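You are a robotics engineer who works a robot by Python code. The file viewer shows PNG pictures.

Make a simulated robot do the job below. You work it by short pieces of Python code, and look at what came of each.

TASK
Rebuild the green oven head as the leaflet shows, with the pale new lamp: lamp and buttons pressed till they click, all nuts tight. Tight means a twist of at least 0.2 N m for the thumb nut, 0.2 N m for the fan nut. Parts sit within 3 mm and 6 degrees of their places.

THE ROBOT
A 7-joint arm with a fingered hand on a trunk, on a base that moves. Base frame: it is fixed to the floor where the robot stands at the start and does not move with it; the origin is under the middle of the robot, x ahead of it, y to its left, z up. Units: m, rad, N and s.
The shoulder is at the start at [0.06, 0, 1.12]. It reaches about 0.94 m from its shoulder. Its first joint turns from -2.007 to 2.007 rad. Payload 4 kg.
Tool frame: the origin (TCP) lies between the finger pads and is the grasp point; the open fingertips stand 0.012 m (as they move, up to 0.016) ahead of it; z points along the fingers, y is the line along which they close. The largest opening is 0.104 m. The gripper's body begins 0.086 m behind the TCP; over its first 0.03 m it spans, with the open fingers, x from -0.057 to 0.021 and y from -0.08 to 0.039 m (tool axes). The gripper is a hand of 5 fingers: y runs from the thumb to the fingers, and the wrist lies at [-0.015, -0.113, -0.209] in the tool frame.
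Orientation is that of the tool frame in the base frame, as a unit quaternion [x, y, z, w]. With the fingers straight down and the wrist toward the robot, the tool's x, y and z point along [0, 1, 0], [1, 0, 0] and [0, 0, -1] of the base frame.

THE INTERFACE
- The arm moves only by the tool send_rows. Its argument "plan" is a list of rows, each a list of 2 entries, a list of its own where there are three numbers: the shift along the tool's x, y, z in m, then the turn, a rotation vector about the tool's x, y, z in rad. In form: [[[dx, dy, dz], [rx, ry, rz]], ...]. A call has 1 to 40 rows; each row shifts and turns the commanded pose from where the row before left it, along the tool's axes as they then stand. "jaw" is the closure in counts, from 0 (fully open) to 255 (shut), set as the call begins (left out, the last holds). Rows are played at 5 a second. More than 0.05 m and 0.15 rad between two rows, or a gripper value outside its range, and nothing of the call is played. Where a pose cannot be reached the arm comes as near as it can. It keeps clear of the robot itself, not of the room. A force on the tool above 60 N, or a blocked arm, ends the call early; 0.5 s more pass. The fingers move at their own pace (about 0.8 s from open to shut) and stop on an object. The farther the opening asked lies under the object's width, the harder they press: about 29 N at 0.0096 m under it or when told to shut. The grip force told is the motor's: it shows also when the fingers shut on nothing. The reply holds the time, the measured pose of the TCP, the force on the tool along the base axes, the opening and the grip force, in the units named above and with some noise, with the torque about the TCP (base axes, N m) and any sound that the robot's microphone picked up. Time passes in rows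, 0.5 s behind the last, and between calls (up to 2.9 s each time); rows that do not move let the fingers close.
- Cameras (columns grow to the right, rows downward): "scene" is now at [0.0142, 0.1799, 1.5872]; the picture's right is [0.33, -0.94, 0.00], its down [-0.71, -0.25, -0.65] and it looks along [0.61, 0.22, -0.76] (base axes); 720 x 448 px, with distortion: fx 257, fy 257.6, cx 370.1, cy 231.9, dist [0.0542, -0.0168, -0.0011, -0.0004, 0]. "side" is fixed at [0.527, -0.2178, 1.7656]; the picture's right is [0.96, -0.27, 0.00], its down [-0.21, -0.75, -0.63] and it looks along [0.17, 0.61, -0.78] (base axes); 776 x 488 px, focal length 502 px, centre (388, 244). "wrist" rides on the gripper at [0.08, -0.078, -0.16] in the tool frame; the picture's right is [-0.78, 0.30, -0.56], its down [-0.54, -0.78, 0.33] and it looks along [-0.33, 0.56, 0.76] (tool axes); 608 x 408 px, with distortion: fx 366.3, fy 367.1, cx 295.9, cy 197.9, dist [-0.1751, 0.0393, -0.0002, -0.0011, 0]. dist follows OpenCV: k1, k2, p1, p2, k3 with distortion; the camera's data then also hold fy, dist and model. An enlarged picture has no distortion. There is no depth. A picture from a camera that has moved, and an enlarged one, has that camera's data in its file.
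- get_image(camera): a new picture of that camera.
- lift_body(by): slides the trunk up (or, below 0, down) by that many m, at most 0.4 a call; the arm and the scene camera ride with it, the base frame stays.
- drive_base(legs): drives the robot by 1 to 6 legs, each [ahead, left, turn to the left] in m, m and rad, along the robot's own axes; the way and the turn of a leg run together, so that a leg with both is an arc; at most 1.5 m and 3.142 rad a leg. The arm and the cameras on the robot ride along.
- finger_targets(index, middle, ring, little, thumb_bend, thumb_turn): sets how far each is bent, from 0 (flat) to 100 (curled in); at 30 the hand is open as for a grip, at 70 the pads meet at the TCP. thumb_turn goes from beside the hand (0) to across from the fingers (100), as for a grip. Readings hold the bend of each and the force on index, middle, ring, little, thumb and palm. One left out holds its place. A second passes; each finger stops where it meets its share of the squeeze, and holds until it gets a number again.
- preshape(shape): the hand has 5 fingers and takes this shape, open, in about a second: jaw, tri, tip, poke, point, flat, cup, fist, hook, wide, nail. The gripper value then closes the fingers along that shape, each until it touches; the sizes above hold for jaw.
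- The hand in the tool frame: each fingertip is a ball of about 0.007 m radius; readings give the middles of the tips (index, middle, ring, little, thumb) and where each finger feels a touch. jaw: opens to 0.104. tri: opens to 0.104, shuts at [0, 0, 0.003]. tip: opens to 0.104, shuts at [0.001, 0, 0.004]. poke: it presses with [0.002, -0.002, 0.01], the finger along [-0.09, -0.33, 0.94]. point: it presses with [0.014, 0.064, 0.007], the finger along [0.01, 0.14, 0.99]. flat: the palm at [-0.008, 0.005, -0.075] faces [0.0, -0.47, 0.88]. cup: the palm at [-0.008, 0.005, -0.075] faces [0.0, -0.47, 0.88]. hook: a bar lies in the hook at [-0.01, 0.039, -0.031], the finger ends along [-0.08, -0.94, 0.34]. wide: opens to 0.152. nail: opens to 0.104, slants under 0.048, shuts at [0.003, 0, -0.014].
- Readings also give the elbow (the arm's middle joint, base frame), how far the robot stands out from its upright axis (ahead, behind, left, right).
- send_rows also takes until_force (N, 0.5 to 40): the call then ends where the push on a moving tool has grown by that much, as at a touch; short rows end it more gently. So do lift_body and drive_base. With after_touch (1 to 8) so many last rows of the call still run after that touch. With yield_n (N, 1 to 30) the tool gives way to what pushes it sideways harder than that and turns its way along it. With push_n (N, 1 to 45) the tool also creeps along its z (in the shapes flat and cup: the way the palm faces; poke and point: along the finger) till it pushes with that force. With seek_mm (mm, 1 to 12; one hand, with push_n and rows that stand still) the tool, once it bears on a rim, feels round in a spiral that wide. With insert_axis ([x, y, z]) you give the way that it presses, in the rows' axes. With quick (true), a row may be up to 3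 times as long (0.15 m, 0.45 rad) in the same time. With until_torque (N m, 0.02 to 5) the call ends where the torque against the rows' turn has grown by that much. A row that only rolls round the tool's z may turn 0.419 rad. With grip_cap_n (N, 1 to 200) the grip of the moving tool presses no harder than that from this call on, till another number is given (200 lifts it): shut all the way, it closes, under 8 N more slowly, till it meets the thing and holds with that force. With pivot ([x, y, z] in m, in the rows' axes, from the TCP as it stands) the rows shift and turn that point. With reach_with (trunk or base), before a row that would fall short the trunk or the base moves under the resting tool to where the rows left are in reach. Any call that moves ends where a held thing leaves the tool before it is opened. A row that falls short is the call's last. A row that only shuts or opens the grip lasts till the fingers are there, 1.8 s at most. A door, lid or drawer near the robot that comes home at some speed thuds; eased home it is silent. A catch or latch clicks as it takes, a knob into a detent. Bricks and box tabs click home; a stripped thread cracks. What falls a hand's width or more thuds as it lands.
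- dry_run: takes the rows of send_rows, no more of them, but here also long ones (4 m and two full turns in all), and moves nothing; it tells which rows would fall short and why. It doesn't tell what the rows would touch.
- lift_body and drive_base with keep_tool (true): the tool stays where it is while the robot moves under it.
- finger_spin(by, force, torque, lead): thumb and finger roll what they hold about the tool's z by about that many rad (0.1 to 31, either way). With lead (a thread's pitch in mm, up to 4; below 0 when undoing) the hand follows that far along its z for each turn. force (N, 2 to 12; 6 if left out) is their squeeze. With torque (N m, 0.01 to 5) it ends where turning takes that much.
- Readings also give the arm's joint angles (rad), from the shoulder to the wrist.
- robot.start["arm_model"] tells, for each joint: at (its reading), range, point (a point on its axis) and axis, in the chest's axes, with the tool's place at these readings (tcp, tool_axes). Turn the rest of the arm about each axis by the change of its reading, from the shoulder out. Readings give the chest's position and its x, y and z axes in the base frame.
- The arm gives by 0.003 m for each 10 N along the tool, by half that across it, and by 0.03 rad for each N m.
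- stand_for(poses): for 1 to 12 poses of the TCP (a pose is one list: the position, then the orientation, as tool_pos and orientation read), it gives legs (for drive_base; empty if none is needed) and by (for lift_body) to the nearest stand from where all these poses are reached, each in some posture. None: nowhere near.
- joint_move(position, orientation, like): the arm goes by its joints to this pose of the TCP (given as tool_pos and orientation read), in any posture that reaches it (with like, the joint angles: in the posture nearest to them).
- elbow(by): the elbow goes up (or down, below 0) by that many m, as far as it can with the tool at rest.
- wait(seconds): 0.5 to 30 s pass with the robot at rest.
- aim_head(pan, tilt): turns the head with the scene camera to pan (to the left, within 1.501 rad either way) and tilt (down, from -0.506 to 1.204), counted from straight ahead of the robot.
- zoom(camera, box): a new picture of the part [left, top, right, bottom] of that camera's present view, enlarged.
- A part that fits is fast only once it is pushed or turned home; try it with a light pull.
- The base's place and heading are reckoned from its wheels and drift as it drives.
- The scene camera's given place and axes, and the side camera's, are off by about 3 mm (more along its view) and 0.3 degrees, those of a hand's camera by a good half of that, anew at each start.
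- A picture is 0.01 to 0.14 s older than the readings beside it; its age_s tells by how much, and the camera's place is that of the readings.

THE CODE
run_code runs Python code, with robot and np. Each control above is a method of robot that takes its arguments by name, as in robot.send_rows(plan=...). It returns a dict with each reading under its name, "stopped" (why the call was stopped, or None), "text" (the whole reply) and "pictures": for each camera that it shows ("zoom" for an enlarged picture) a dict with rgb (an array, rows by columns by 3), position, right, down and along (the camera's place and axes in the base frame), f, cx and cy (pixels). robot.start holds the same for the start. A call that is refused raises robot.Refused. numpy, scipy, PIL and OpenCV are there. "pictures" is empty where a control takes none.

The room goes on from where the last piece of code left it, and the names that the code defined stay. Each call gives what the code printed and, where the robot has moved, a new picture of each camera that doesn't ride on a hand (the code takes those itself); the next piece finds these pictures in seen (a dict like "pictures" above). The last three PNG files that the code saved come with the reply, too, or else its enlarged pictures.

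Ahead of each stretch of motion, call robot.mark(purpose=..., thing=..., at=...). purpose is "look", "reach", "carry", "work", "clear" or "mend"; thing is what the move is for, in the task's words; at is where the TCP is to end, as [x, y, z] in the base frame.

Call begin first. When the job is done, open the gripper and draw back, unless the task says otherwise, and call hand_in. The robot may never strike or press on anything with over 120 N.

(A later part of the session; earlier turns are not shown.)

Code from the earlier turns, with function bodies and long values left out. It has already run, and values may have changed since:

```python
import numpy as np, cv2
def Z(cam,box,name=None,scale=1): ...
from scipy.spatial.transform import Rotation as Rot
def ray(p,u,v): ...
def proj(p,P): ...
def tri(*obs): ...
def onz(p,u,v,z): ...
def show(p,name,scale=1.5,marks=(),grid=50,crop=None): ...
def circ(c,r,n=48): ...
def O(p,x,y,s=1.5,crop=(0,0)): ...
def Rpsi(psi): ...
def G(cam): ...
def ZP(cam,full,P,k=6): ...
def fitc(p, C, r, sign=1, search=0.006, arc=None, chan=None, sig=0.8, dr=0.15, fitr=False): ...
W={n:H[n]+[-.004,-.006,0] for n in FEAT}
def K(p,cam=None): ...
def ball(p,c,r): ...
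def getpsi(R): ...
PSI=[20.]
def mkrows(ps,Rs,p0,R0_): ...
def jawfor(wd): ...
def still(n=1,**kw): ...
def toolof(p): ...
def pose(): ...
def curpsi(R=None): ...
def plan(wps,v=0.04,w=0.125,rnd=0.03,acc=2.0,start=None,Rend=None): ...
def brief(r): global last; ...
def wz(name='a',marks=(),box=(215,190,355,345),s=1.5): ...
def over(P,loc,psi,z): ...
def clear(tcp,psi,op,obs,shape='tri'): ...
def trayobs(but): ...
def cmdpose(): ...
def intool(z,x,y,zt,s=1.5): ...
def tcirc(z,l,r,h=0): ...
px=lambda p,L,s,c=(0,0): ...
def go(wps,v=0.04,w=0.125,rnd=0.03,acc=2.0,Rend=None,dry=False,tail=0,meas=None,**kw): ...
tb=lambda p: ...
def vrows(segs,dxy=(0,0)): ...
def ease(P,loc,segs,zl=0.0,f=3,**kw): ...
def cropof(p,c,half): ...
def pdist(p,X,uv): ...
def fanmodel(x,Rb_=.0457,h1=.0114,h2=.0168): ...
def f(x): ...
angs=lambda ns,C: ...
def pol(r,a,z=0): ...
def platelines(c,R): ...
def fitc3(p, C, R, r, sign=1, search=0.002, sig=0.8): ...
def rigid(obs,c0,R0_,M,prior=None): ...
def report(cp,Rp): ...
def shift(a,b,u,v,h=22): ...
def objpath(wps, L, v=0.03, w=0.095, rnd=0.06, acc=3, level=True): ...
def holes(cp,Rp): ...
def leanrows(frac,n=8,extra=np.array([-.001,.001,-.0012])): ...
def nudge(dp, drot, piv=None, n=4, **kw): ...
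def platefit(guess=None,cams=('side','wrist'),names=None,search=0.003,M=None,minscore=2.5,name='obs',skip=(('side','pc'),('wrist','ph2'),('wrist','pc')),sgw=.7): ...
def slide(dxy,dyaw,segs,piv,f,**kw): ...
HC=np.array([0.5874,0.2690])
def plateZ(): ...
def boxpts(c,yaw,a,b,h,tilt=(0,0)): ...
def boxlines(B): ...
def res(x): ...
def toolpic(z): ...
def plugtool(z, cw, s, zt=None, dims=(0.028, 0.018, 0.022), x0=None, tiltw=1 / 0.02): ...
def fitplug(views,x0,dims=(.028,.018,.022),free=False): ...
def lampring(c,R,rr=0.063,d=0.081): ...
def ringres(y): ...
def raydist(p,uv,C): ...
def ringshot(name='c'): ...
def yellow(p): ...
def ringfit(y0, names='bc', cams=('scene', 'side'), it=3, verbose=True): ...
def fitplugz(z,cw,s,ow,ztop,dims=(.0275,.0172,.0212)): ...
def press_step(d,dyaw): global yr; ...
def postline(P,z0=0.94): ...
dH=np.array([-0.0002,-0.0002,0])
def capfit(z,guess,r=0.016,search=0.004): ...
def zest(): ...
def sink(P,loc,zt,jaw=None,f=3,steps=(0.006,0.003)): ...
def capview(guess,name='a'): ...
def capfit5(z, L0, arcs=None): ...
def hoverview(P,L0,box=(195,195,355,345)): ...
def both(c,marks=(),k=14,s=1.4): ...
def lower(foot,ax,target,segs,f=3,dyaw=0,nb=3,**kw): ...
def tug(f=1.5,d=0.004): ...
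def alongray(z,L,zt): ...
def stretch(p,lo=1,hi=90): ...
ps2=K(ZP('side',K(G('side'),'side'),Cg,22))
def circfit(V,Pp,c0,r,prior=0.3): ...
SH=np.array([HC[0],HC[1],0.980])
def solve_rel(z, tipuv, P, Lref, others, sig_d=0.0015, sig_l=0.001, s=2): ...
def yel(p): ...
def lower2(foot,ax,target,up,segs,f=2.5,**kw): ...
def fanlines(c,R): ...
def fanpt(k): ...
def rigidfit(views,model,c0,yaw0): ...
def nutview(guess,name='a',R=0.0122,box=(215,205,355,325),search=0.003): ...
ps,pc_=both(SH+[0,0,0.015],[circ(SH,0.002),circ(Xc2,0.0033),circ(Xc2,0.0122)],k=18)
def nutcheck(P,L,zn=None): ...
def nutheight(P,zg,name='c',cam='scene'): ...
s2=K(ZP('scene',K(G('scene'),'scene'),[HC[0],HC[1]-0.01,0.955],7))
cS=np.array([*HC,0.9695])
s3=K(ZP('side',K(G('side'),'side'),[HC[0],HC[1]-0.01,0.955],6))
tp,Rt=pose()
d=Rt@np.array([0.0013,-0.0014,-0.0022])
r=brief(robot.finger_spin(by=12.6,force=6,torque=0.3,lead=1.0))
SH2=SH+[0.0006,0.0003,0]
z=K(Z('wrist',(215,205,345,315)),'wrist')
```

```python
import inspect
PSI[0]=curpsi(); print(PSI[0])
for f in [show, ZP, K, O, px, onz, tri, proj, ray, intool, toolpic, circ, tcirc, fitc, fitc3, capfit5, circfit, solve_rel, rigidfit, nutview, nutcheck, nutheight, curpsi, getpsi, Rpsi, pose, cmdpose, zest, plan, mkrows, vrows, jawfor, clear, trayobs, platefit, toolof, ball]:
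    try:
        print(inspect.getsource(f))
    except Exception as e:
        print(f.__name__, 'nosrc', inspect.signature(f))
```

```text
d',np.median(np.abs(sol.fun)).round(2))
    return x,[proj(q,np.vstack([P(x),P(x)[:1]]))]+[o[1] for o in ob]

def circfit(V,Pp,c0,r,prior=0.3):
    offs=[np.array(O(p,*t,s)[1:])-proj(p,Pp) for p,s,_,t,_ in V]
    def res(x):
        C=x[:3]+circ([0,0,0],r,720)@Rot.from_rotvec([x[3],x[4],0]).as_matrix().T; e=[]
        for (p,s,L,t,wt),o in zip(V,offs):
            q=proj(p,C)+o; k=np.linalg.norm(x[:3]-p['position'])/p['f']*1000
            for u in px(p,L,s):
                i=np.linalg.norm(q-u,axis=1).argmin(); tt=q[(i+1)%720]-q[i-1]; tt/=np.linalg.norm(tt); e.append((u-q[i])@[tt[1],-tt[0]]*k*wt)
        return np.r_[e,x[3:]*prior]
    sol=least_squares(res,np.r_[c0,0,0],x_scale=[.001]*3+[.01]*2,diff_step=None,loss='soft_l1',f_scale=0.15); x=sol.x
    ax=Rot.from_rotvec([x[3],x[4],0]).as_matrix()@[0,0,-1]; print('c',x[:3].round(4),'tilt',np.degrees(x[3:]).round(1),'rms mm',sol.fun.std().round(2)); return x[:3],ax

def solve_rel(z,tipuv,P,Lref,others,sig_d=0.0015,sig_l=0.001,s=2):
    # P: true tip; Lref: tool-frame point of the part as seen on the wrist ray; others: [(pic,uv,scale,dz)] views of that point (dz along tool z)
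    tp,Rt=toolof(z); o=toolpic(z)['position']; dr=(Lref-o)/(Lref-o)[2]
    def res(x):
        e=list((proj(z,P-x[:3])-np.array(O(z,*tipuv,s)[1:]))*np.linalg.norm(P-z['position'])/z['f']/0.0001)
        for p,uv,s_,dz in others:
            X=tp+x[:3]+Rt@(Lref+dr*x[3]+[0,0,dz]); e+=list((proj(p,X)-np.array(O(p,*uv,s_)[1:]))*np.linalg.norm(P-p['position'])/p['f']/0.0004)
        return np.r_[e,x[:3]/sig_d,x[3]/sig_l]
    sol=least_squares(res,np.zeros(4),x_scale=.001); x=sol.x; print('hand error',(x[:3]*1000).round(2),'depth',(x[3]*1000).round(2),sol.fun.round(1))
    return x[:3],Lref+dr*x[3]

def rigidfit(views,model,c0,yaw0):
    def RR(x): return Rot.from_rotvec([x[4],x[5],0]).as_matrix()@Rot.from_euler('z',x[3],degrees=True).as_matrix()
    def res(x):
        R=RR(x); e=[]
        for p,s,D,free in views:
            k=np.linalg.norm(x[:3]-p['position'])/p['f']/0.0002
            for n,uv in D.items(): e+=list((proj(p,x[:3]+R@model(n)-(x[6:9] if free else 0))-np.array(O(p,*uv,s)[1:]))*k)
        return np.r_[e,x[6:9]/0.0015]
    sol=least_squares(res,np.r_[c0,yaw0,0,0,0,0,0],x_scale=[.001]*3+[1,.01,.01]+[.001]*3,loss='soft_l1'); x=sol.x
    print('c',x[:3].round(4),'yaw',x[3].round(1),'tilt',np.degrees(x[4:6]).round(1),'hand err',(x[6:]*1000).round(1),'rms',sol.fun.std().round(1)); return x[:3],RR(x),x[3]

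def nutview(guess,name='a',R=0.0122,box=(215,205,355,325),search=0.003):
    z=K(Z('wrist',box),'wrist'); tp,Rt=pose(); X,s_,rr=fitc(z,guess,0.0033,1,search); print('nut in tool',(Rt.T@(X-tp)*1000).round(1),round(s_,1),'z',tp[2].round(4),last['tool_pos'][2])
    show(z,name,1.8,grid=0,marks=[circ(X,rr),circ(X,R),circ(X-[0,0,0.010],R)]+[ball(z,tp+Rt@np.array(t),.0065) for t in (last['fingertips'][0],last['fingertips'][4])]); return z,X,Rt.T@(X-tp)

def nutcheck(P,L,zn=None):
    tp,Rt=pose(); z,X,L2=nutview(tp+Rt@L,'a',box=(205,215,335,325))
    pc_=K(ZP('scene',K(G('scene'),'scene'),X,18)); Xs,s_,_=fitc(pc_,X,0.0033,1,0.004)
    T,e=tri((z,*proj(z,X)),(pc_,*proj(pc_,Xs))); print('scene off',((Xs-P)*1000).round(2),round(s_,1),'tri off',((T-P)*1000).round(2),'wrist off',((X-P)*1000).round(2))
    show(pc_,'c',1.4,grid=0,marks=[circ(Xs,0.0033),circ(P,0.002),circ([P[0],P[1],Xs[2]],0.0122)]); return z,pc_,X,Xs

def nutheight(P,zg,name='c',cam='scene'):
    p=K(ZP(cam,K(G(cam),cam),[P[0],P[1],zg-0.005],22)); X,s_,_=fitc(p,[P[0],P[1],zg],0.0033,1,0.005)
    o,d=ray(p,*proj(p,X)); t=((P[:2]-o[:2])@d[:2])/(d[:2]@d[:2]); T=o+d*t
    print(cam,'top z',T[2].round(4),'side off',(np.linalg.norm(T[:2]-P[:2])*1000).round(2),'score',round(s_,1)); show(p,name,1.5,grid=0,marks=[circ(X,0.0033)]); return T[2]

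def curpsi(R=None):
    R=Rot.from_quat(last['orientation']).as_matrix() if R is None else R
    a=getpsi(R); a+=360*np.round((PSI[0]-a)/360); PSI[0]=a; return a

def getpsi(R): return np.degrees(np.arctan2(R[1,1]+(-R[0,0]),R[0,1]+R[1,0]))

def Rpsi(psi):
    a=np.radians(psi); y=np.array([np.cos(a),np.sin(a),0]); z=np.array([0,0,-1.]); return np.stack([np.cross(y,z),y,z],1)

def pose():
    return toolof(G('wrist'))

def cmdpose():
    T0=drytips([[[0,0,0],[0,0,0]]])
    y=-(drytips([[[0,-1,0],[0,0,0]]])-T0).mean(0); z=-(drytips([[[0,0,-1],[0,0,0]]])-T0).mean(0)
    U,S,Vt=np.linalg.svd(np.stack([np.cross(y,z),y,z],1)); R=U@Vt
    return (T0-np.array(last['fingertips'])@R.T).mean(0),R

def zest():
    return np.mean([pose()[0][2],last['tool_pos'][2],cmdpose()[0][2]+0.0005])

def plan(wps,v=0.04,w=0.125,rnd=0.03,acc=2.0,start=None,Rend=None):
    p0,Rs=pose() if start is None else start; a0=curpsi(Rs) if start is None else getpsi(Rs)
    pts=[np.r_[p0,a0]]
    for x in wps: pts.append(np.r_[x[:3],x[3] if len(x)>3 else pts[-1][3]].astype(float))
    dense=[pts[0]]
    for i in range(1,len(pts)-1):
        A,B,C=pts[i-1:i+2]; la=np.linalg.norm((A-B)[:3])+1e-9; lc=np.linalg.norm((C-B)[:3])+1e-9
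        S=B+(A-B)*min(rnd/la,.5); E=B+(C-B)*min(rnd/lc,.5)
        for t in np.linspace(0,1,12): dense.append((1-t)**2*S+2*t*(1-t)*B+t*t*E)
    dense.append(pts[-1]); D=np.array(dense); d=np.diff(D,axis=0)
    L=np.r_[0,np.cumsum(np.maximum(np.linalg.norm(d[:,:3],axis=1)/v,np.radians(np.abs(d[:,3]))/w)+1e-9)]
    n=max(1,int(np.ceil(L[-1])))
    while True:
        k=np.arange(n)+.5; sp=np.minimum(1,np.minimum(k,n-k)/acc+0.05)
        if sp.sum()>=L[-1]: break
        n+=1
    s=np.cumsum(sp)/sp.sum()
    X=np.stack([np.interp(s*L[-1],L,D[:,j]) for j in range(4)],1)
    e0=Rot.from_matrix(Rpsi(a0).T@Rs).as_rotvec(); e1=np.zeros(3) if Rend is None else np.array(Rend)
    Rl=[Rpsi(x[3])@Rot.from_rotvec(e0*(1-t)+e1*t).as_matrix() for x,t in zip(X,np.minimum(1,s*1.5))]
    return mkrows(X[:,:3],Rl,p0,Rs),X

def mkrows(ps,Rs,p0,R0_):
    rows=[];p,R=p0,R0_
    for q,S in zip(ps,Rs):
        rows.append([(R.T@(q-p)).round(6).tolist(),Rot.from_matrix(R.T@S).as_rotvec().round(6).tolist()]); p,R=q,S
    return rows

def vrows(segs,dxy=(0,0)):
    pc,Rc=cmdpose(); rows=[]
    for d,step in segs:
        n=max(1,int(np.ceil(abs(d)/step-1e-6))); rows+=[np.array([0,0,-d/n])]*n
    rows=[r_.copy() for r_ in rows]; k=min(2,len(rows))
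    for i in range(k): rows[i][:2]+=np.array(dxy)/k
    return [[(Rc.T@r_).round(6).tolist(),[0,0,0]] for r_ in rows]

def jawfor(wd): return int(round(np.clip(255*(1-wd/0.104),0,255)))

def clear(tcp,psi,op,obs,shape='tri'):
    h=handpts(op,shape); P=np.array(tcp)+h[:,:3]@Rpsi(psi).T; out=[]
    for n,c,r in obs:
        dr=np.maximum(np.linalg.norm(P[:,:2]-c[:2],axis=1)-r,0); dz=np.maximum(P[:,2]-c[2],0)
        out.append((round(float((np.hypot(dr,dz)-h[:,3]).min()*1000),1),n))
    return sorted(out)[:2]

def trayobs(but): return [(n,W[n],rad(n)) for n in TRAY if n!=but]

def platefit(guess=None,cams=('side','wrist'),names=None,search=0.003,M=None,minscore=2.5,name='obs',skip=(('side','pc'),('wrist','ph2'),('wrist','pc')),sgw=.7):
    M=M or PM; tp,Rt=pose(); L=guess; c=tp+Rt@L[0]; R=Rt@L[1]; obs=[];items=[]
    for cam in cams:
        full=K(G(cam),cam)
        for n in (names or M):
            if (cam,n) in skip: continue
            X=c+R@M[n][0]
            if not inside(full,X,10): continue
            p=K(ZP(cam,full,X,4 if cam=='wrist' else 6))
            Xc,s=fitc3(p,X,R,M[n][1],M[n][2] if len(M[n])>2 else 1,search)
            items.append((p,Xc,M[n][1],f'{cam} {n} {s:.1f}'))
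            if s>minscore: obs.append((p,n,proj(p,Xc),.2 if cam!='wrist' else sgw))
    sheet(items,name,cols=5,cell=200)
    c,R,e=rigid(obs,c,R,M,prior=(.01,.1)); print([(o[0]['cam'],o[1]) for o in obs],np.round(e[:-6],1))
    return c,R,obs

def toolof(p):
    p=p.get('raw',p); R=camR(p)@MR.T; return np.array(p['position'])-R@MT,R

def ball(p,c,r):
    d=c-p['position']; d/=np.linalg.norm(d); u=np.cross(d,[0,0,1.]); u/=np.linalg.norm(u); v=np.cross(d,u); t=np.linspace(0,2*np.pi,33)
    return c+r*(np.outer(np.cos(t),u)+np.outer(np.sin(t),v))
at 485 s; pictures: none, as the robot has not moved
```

```python
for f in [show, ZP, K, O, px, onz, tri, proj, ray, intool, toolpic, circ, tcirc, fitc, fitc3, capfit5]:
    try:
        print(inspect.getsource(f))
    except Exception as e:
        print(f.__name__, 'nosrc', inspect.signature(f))
ps=K(ZP('side',K(G('side'),'side'),np.r_[W['HC'][:2],0.96],5)); show(ps,'a',1.4,grid=0)
ps2=K(ZP('side',K(G('side'),'side'),np.r_[W['HC'][:2],0.975],14)); show(ps2,'b',1.4,grid=0)
z=wz('c',box=(150,120,450,380),s=1.4)
```

```text
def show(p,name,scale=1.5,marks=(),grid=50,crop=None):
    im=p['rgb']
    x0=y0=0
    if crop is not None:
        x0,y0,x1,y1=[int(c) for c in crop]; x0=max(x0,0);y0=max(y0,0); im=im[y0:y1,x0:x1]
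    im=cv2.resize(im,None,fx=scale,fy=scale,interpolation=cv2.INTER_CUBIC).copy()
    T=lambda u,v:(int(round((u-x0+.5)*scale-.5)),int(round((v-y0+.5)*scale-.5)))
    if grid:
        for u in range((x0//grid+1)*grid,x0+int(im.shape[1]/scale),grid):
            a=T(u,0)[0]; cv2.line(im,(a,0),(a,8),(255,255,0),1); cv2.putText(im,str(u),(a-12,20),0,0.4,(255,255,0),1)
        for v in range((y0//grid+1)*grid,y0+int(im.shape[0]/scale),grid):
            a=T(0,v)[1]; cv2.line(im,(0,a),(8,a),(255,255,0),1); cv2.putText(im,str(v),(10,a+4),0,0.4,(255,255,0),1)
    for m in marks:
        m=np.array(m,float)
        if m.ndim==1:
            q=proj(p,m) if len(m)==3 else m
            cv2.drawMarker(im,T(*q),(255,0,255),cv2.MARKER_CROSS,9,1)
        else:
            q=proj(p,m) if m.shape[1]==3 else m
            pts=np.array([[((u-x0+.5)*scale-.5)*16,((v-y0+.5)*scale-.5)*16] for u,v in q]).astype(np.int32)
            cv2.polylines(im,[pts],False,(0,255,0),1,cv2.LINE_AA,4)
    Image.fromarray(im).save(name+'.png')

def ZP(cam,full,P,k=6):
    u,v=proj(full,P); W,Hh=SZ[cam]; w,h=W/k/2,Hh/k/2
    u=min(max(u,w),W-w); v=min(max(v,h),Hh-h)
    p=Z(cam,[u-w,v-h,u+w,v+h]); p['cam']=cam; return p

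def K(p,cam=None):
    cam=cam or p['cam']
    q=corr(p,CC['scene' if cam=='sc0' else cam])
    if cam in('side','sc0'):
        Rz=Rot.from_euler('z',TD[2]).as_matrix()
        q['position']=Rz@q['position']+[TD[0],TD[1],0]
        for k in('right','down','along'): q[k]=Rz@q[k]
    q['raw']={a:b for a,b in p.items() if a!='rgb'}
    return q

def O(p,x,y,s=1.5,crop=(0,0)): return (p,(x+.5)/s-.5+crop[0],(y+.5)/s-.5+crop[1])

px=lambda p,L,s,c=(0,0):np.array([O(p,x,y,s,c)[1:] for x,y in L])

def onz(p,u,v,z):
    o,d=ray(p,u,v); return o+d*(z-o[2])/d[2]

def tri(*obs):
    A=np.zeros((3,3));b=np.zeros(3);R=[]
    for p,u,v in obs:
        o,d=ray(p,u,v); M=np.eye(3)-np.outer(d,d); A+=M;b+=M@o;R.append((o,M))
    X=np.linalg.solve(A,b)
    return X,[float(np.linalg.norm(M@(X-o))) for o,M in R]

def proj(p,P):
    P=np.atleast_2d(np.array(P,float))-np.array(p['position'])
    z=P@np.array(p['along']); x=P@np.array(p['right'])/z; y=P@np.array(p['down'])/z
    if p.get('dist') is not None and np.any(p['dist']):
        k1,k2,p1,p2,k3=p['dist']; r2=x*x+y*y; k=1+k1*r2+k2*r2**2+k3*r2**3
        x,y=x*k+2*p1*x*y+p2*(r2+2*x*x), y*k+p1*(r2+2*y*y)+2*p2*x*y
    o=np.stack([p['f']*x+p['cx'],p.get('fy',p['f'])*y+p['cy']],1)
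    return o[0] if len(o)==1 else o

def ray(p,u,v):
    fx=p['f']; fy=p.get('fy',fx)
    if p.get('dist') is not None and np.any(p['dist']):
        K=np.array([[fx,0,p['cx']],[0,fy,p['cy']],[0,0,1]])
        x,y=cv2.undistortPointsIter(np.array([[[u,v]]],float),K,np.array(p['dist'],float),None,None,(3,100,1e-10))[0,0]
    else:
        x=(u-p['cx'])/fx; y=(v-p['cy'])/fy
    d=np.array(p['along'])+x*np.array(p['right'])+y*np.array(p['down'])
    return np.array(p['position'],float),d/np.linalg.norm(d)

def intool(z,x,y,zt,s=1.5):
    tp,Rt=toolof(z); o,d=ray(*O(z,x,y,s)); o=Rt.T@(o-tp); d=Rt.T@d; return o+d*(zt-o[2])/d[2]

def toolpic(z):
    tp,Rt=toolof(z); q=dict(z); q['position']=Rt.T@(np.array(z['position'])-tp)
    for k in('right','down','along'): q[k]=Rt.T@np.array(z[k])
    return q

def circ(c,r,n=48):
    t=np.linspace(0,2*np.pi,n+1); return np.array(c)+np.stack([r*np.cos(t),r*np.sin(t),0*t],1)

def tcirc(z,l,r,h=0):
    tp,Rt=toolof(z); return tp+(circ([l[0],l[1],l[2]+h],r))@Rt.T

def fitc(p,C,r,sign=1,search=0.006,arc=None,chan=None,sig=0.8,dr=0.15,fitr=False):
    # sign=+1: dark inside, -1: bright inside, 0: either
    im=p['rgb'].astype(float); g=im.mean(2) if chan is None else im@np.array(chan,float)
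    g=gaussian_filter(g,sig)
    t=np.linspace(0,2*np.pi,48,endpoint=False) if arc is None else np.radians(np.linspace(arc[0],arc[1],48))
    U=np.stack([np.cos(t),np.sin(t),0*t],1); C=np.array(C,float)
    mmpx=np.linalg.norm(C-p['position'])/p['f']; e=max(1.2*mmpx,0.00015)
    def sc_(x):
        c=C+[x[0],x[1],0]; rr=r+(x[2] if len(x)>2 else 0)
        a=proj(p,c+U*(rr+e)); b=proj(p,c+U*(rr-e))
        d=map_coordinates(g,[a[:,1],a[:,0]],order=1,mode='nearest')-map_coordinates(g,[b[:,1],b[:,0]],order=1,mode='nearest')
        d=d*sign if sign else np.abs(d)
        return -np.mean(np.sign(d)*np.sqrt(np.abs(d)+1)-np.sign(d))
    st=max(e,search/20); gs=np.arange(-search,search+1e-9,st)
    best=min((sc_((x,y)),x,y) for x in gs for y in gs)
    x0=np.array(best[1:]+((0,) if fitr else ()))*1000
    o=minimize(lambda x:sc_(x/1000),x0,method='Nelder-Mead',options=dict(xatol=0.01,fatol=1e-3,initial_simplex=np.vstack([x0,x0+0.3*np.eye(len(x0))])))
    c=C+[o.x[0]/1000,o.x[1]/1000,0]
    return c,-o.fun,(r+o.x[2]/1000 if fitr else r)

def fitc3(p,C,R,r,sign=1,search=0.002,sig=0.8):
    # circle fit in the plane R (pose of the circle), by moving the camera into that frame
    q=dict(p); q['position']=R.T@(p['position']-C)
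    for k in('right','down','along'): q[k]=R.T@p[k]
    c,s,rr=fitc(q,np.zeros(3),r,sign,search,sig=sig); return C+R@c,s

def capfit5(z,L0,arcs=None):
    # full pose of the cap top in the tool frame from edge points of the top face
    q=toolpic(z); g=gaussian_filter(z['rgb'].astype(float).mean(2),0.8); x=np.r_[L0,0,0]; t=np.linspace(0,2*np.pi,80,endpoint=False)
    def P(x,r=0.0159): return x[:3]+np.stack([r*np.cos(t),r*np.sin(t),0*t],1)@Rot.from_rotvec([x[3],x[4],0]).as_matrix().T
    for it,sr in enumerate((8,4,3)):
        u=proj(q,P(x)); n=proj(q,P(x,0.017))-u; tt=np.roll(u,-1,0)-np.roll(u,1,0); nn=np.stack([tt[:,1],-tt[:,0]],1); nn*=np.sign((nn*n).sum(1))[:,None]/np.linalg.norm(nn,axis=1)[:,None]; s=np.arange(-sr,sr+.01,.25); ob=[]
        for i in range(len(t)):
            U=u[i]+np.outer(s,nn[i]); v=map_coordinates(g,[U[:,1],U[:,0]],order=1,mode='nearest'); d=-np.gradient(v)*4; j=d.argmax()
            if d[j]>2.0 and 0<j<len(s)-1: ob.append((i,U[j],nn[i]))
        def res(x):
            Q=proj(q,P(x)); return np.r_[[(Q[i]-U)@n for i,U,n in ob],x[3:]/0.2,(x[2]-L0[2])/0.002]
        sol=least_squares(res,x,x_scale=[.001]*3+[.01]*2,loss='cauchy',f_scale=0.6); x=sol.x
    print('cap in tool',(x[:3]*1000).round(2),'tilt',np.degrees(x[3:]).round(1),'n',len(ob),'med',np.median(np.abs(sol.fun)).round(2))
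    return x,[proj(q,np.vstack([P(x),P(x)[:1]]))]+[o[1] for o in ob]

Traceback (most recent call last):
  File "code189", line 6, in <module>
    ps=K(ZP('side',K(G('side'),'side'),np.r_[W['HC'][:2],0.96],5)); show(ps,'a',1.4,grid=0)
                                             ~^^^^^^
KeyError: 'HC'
at 485 s; pictures: none, as the robot has not moved
```

```python
print(HC,SH,SH2); print({k:np.round(v,4) for k,v in W.items()})
ps=K(ZP('side',K(G('side'),'side'),np.r_[HC[:2],0.96],4)); show(ps,'a',1.4,grid=0)
ps2=K(ZP('side',K(G('side'),'side'),np.r_[HC[:2],0.975],14)); show(ps2,'b',1.4,grid=0)
z=wz('c',box=(150,120,450,380),s=1.4)
```

```text
[0.5874 0.269 ] [0.5874 0.269  0.98  ] [0.588  0.2693 0.98  ]
{'postL': array([0.556 , 0.3515, 1.0062]), 'postF': array([0.6746, 0.2554, 1.0062]), 'postN': array([0.5322, 0.2006, 1.0062]), 'shaft': array([0.5876, 0.2692, 0.9801]), 'h1': array([0.6232, 0.196 , 0.9441]), 'h2': array([0.6101, 0.1909, 0.944 ]), 'pc': array([0.8559, 0.3801, 0.8799]), 'ph1': array([0.778 , 0.4211, 0.8799]), 'ph2': array([0.8594, 0.2922, 0.8799]), 'ph3': array([0.9302, 0.4273, 0.8798]), 'sf': array([0.6134, 0.4929, 0.8769]), 'bf': array([0.6378, 0.0534, 0.8792]), 'g1': array([0.4185, 0.5821, 0.8648]), 'g2': array([0.537 , 0.486 , 0.8648]), 'g3': array([0.3945, 0.4314, 0.8649]), 'r1': array([0.8995, 0.1266, 0.8784]), 'r2': array([0.8625, 0.1075, 0.8784]), 'r3': array([0.9614, 0.0698, 0.8784]), 'blue': array([0.9175, 0.0886, 0.8833]), 'n1': array([0.7327, 0.1021, 0.8833]), 'n2': array([ 0.816 , -0.0032,  0.8834]), 'n3': array([0.9227, 0.0301, 0.8833]), 't1': array([0.9191, 0.2014, 0.9204]), 't2': array([0.9378, 0.1528, 0.9204]), 't3': array([0.9565, 0.1042, 0.9204]), 'sleeve': array([0.877 , 0.0305, 0.8892]), 'b1': array([0.8356, 0.1765, 0.8893]), 'b2':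 array([0.7979, 0.1341, 0.8893]), 'b3': array([0.8031, 0.0753, 0.8893]), 'pin': array([0.9752, 0.0563, 0.882 ]), 'pp1': array([0.8098, 0.4393, 0.9046]), 'pp2': array([0.8007, 0.3293, 0.9037]), 'pp3': array([0.9271, 0.3571, 0.9041]), 'gc': array([0.4504, 0.4992, 0.8773]), 'l1': array([0.3584, 0.782 , 0.8925]), 'l2': array([0.3659, 0.7669, 0.8931]), 'l3': array([0.342 , 0.7539, 0.8933]), 'l4': array([0.3345, 0.7699, 0.8922])}
at 485 s; pictures: a.png, b.png, c.png
```

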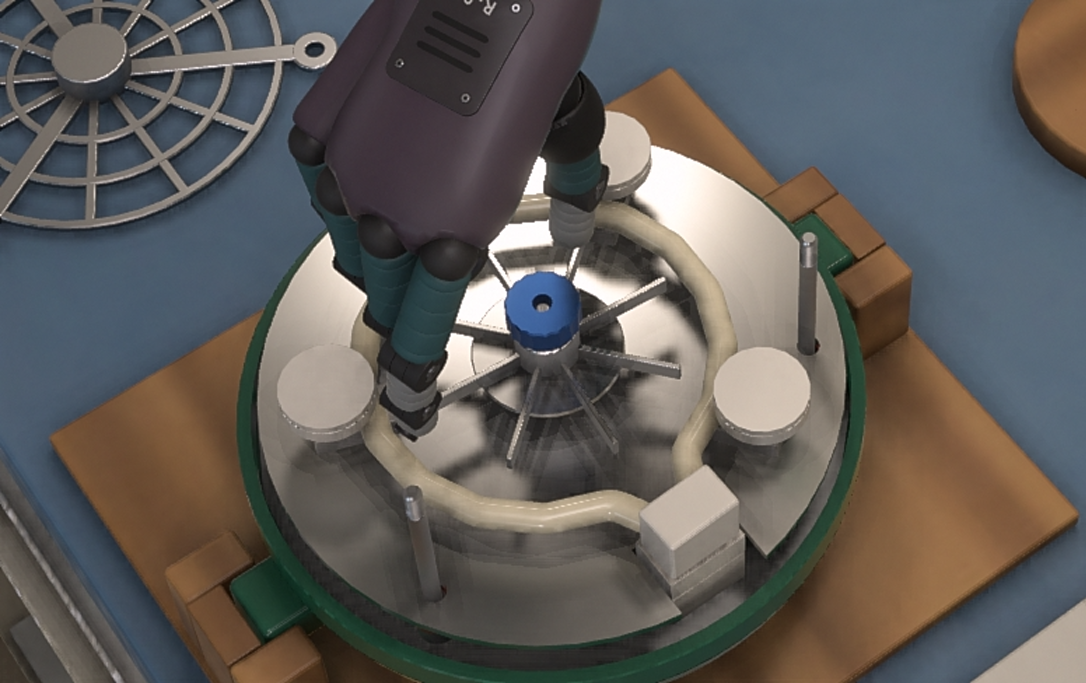

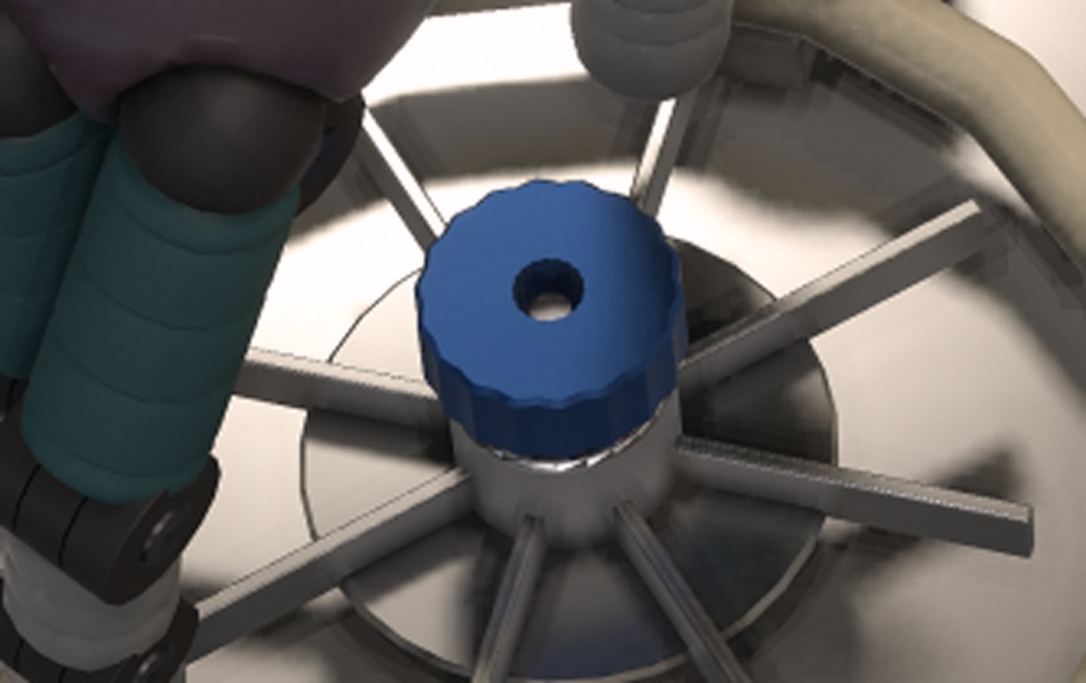

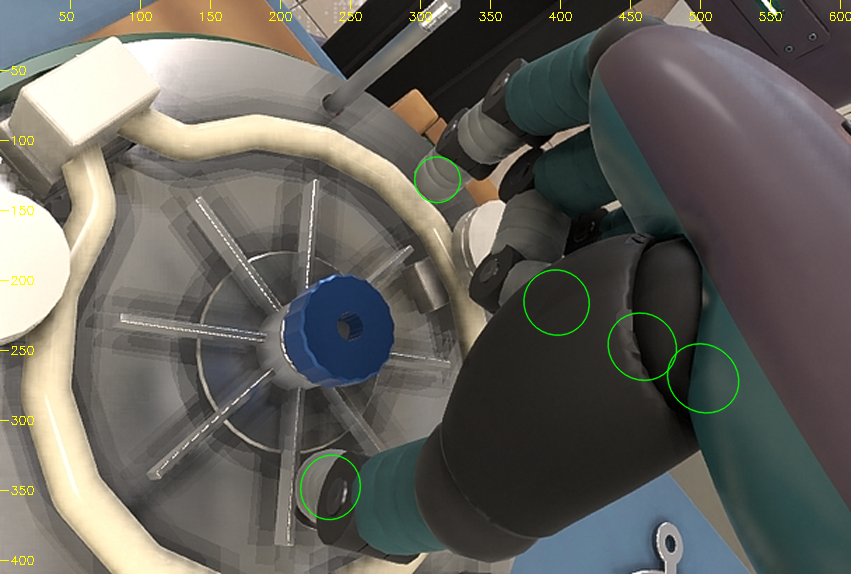

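```python
Xs,s1,r1=fitc(ps2,[SH2[0],SH2[1],0.9835],0.0033,1,0.003,fitr=True); Xw,s2,r2=fitc(z,[SH2[0],SH2[1],0.9835],0.0033,1,0.004,fitr=True)
print(Xs,s1,r1,Xw,s2,r2)
print(tri((ps2,*proj(ps2,Xs)),(z,*proj(z,Xw))))
# fan blade tips in the side picture
for uv in [(978,201),(1032,508)]:
    P=onz(*O(ps2,*uv,1.4),0.9635); d=P-SH2; print(P.round(4),np.hypot(*d[:2]).round(4),np.degrees(np.arctan2(d[1],d[0])).round(1))
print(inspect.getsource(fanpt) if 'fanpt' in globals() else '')
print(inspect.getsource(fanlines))
# shaft top in bore
print(onz(*O(ps2,549,309,1.4),0.980))
for n,uv in [('postF',(809,238)),('postN',(413,492))]:
    print(n,onz(*O(ps,*uv,1.4),1.0062).round(4),W[n])
```

```text
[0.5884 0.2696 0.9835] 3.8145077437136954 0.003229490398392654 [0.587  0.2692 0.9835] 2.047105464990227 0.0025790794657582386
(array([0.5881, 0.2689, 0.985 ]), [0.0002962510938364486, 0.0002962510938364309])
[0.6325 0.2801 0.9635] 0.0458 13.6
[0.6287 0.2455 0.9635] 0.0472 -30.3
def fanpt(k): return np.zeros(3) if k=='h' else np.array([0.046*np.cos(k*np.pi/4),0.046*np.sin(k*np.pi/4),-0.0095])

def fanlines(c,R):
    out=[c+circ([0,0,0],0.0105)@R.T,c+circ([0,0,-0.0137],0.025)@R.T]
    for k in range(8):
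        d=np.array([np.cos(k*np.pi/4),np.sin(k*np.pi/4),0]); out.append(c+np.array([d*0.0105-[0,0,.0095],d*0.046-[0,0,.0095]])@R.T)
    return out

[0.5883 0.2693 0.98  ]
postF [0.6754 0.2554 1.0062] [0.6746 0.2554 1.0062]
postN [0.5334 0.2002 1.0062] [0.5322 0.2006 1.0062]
at 485 s; pictures: none, as the robot has not moved
```

```python
c0=np.array([0.5883,0.2694,0.9695])
for uv in [(978,201),(1032,508)]:
    P=onz(*O(ps2,*uv,1.4),0.960); d=P-c0; print(P.round(4),np.hypot(*d[:2]).round(4),np.degrees(np.arctan2(d[1],d[0])).round(1))
ps3=K(ZP('side',K(G('side'),'side'),np.r_[HC[:2],0.965],9))
Rf=Rot.from_euler('z',15,degrees=True).as_matrix()
show(ps3,'a',1.5,grid=0,marks=fanlines(c0,Rf)+[circ([c0[0],c0[1],0.9835],0.0125),circ([c0[0],c0[1],0.9735],0.0125)])
show(z,'b',1.8,grid=0,marks=fanlines(c0,Rf)+[circ([c0[0],c0[1],0.9835],0.0125),circ([c0[0],c0[1],0.9735],0.0125)],crop=(50,100,350,400))
```

```text
[0.6329 0.2823 0.96  ] 0.0465 16.1
[0.6292 0.2475 0.96  ] 0.0463 -28.2
at 485 s; pictures: a.png, b.png
```

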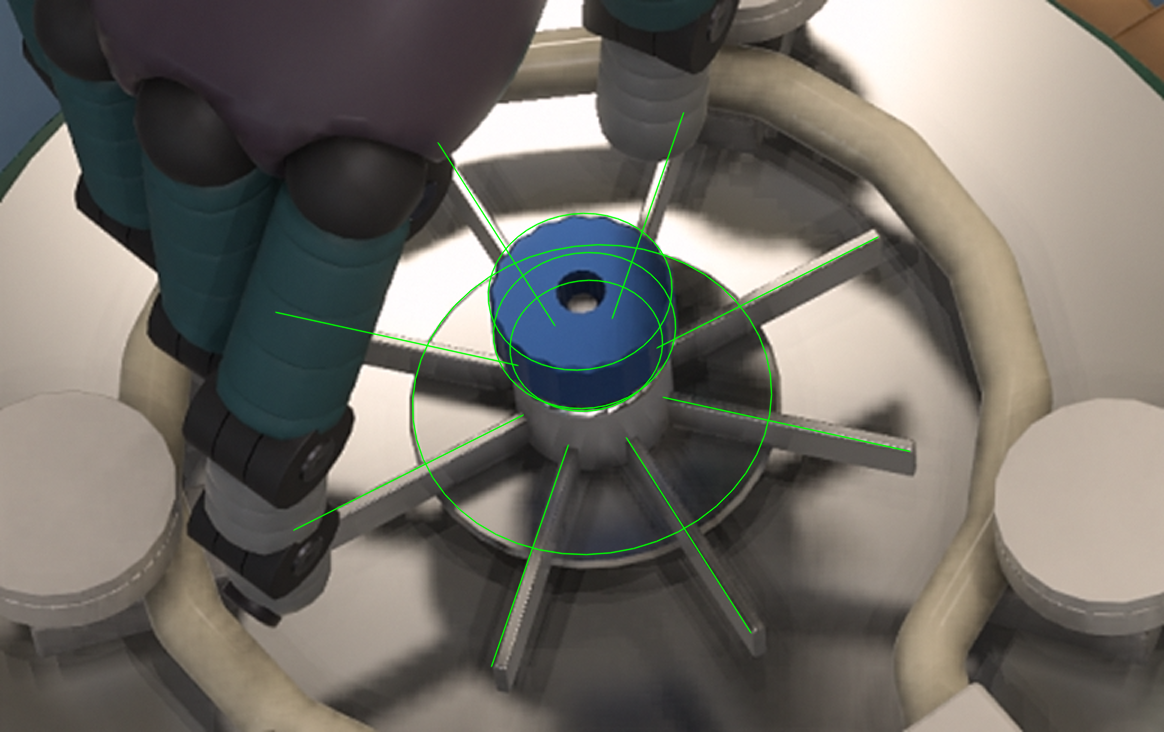

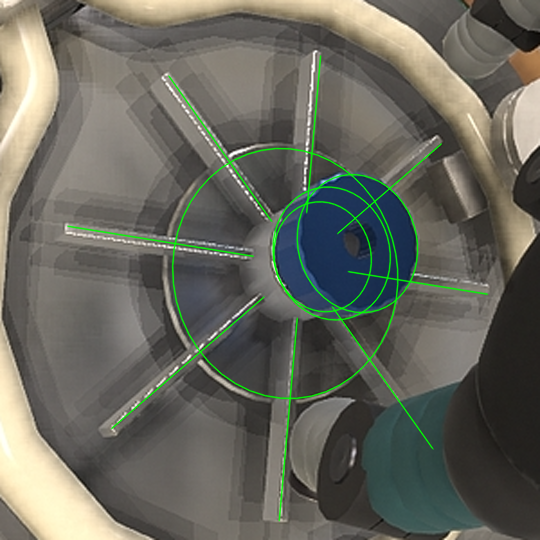

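```python
NC=np.array([0.5882,0.2693,0.984]); LN=np.array([0.0004,-0.0005])
tgt=over(NC,LN,-70,0.9835)
mid=over(NC,LN,-125,0.9835)
print(go([mid,tgt],dry=True,rnd=0.005))
robot.mark(purpose='reach',thing='fan nut',at=tgt[:3])
r=go([mid,tgt],rnd=0.005,jaw=jawfor(0.052),until_force=6)
z,X,L=nutview(NC,'a')
```

```text
12 every row is in reach
fingertips at the last pose, as now bent (base frame): [[0.603, 0.228, 0.979], [0.578, 0.269, 1.03], [0.562, 0.266, 1.039], [0.551, 0.264, 1.045], [0.573, 0.31, 0.98]]
every row is in reach
fingertips at the last pose, as now bent (base frame): [[0.603, 0.228, 0.979], [0.578, 0.269, 1.03], [0.562, 0.266, 1.039], [0.551, 0.264, 1.045], [0.573, 0.31, 0.98]]
t=488.1 p=[0.5885 0.2697 0.9829] psi=-70.1 tilt=[-0.     0.002] F=[-0.1, -0.3, 0.3] T=[0.01, 0.01, 0.02] w=0.0505 gf=0.0 ff=[0.0, 0.0, 0.0, 0.0, 0.0, 0.1]
   q [-0.932, 0.592, -0.709, 1.827, -0.281, 1.056, 2.025]
nut in tool [ 0.5 -0.8 -0.9] 0.7 z 0.9831 0.9829
at 488 s; pictures: scene, side, a.png
```

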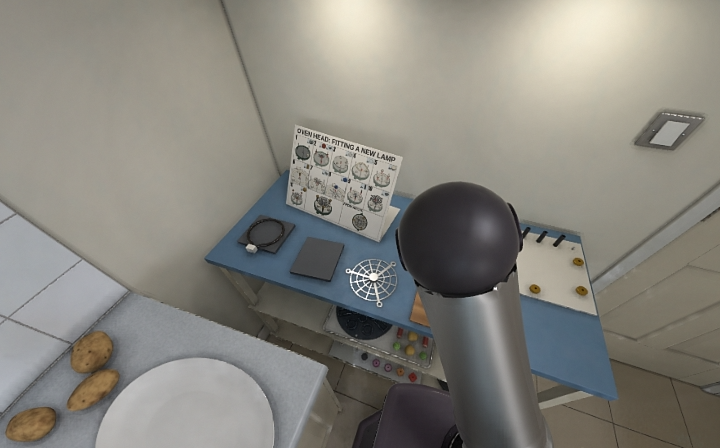

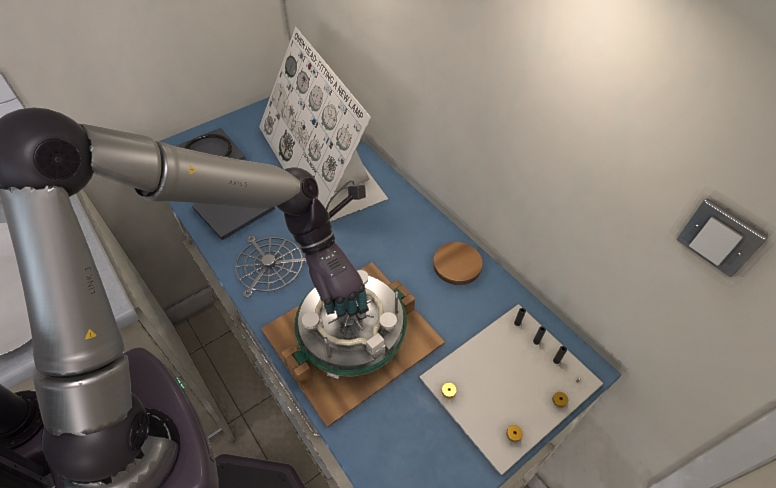

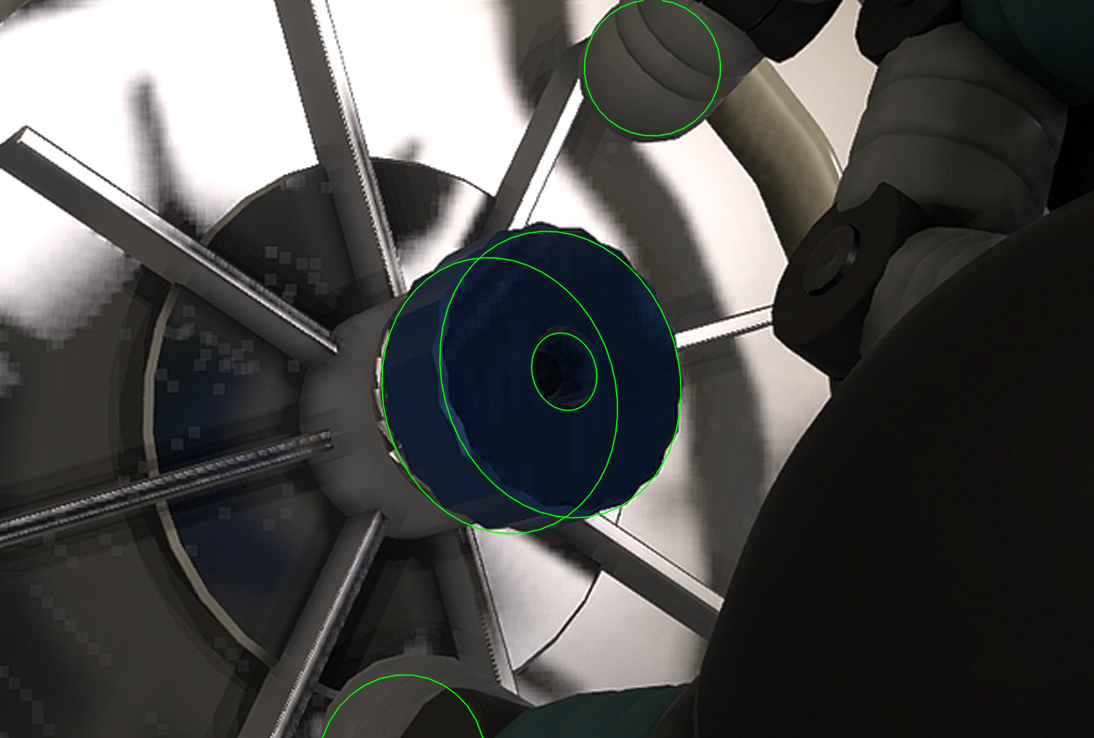

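```python
robot.mark(purpose='work',thing='fan nut',at=last['tool_pos'])
r=still(1,jaw=255,grip_cap_n=24)
print(r['fingertips'])
```

```text
t=490.4 p=[0.5923 0.2692 0.9825] psi=-69.9 tilt=[-0.001  0.006] F=[13.0, 2.8, 0.4] T=[-0.02, -0.06, 0.09] w=0.0155 gf=24.2 ff=[24.8, 0.0, 0.0, 0.0, 19.5, 0.1]
   ! ['mean force: [2.41, 0.46, 0.07]', 'touch: [[-0.0003, 0.009, 0.003], -, -, -, [0.0002, -0.011, 0.0021]]']
[[0.001, 0.012, 0.0039], [-0.0088, -0.0035, -0.054], [-0.0245, -0.0073, -0.0612], [-0.0358, -0.0077, -0.0672], [0.0022, -0.0147, 0.0018]]
at 490 s; pictures: scene, side
```

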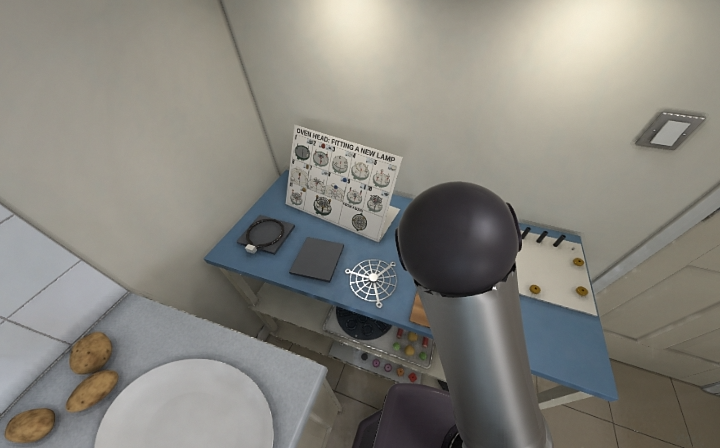

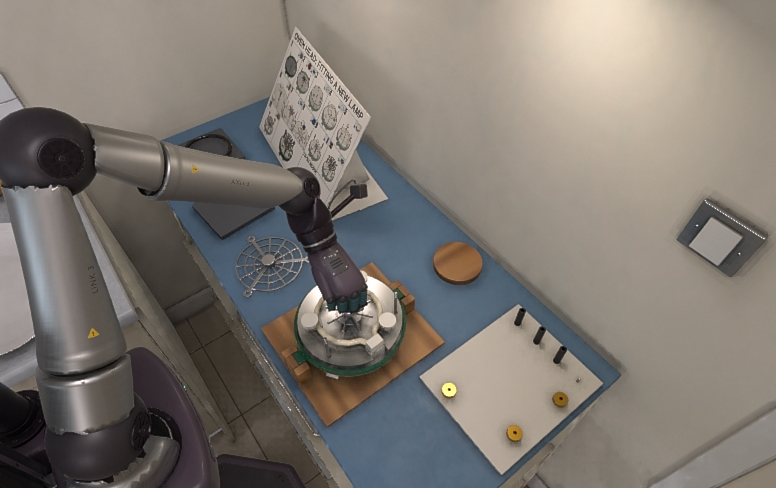

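```python
z,X,L=nutview(NC,'a')
ps2=K(ZP('side',K(G('side'),'side'),np.r_[HC[:2],0.975],12)); show(ps2,'b',1.4,grid=0,marks=[circ(NC,0.0125)])
print(cmdpose()[0],pose()[0])
```

```text
nut in tool [-4.5 -0.8 -2. ] 0.8 z 0.9821 0.9825
[0.5878 0.2683 0.9831] [0.5931 0.2698 0.9821]
at 490 s; pictures: scene, side, a.png, b.png
```

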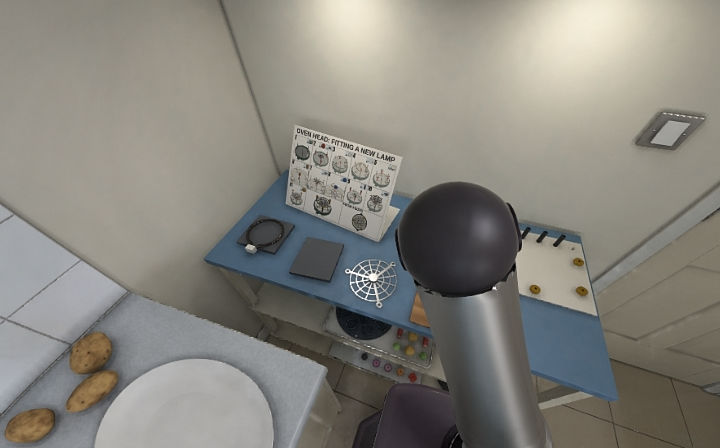

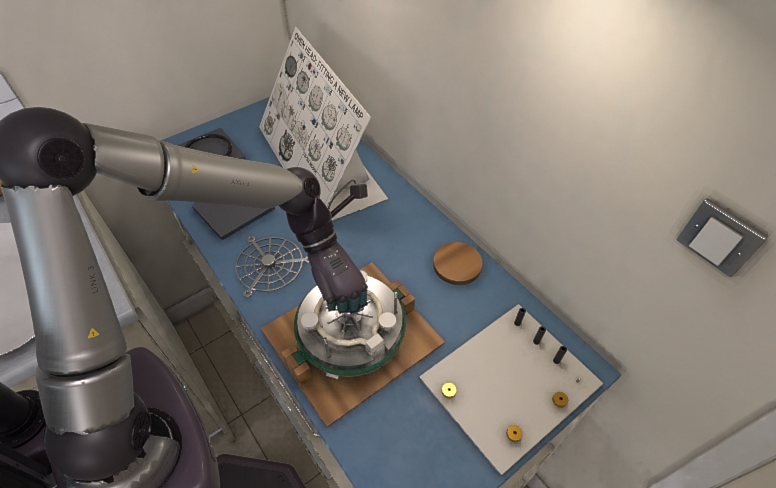

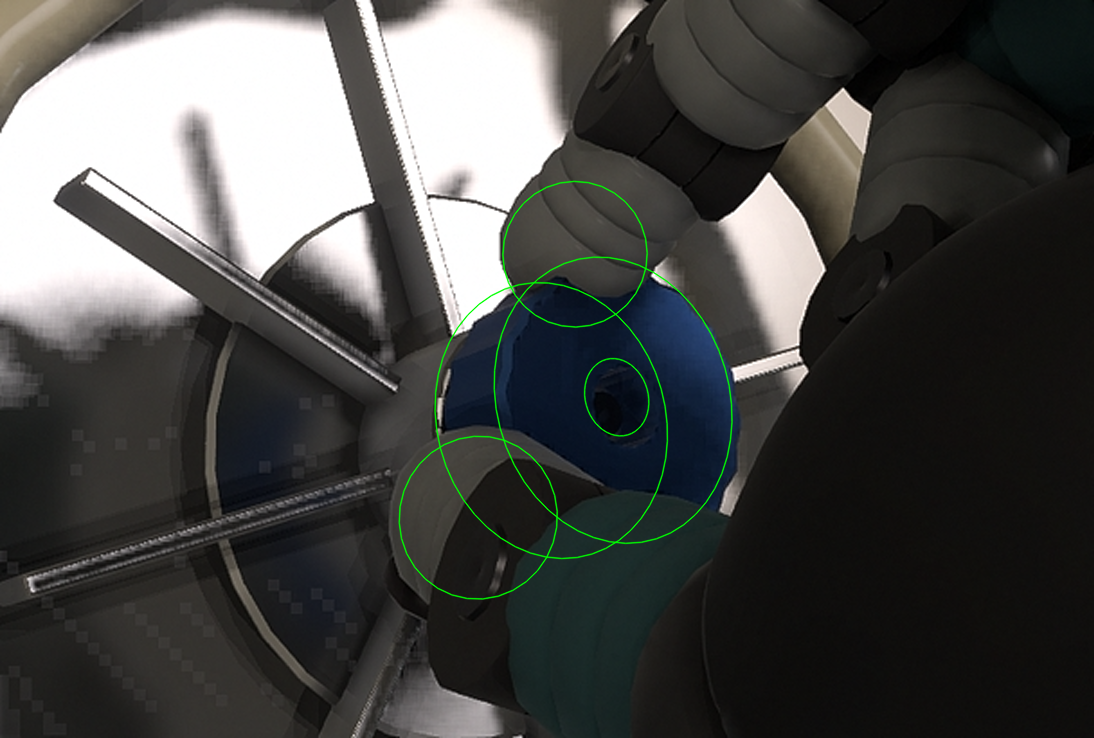

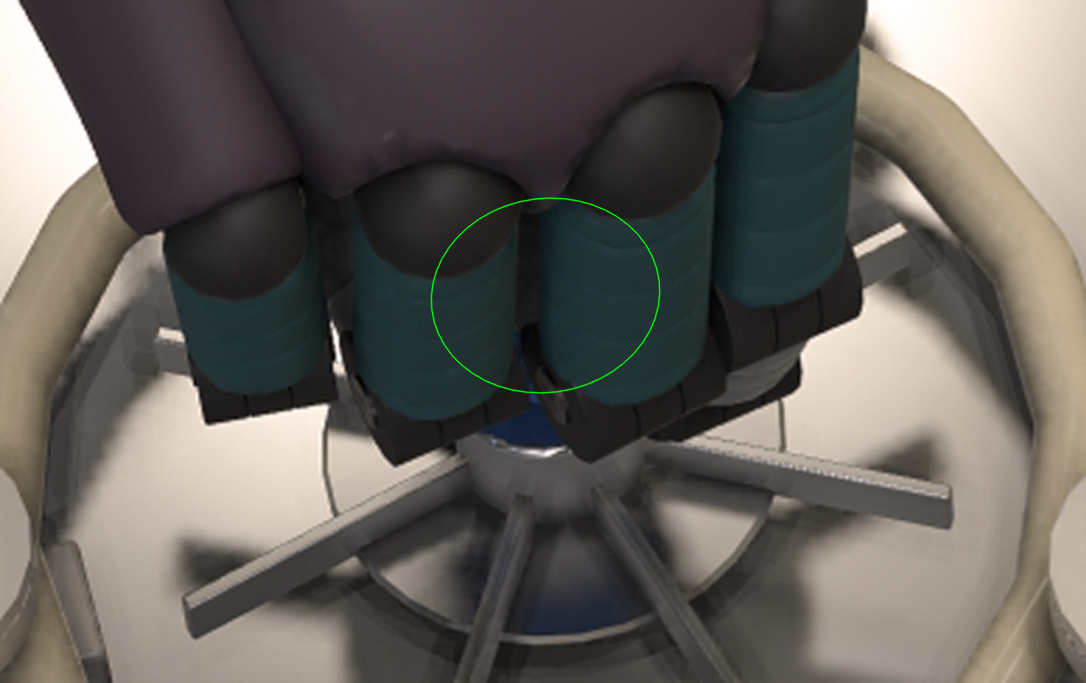

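```python
robot.mark(purpose='mend',thing='fan nut',at=[0.5882,0.2693,1.003])
rows=[[[0,0,0],[0,0,0]]]+vrows([(-0.021,0.007)])
r=brief(robot.send_rows(plan=rows,jaw=jawfor(0.05)))
r=brief(robot.preshape(shape='tri')); print(r['fingertips'])
z=wz('a',box=(150,120,450,380),s=1.4)
```

```text
t=493.6 p=[0.5885 0.2685 1.0046] psi=-70.1 tilt=[ 0.001 -0.004] F=[0.3, 0.5, 0.2] T=[0.01, 0.02, 0.0] w=0.051 gf=0.0 ff=[0.1, 0.0, 0.1, 0.0, 0.1, 0.1]
t=494.5 p=[0.5885 0.2688 1.0045] psi=-70.2 tilt=[ 0.003 -0.004] F=[0.2, -0.3, 0.1] T=[0.04, -0.04, 0.01] w=0.0968 gf=0.1 ff=[0.1, 0.0, 0.0, 0.1, 0.1, 0.1]
[[0.0086, 0.0581, 0.003], [-0.0096, 0.056, 0.0033], [-0.025, -0.0068, -0.0552], [-0.0365, -0.0079, -0.0618], [-0.0009, -0.0585, 0.0025]]
at 495 s; pictures: scene, side, a.png
```

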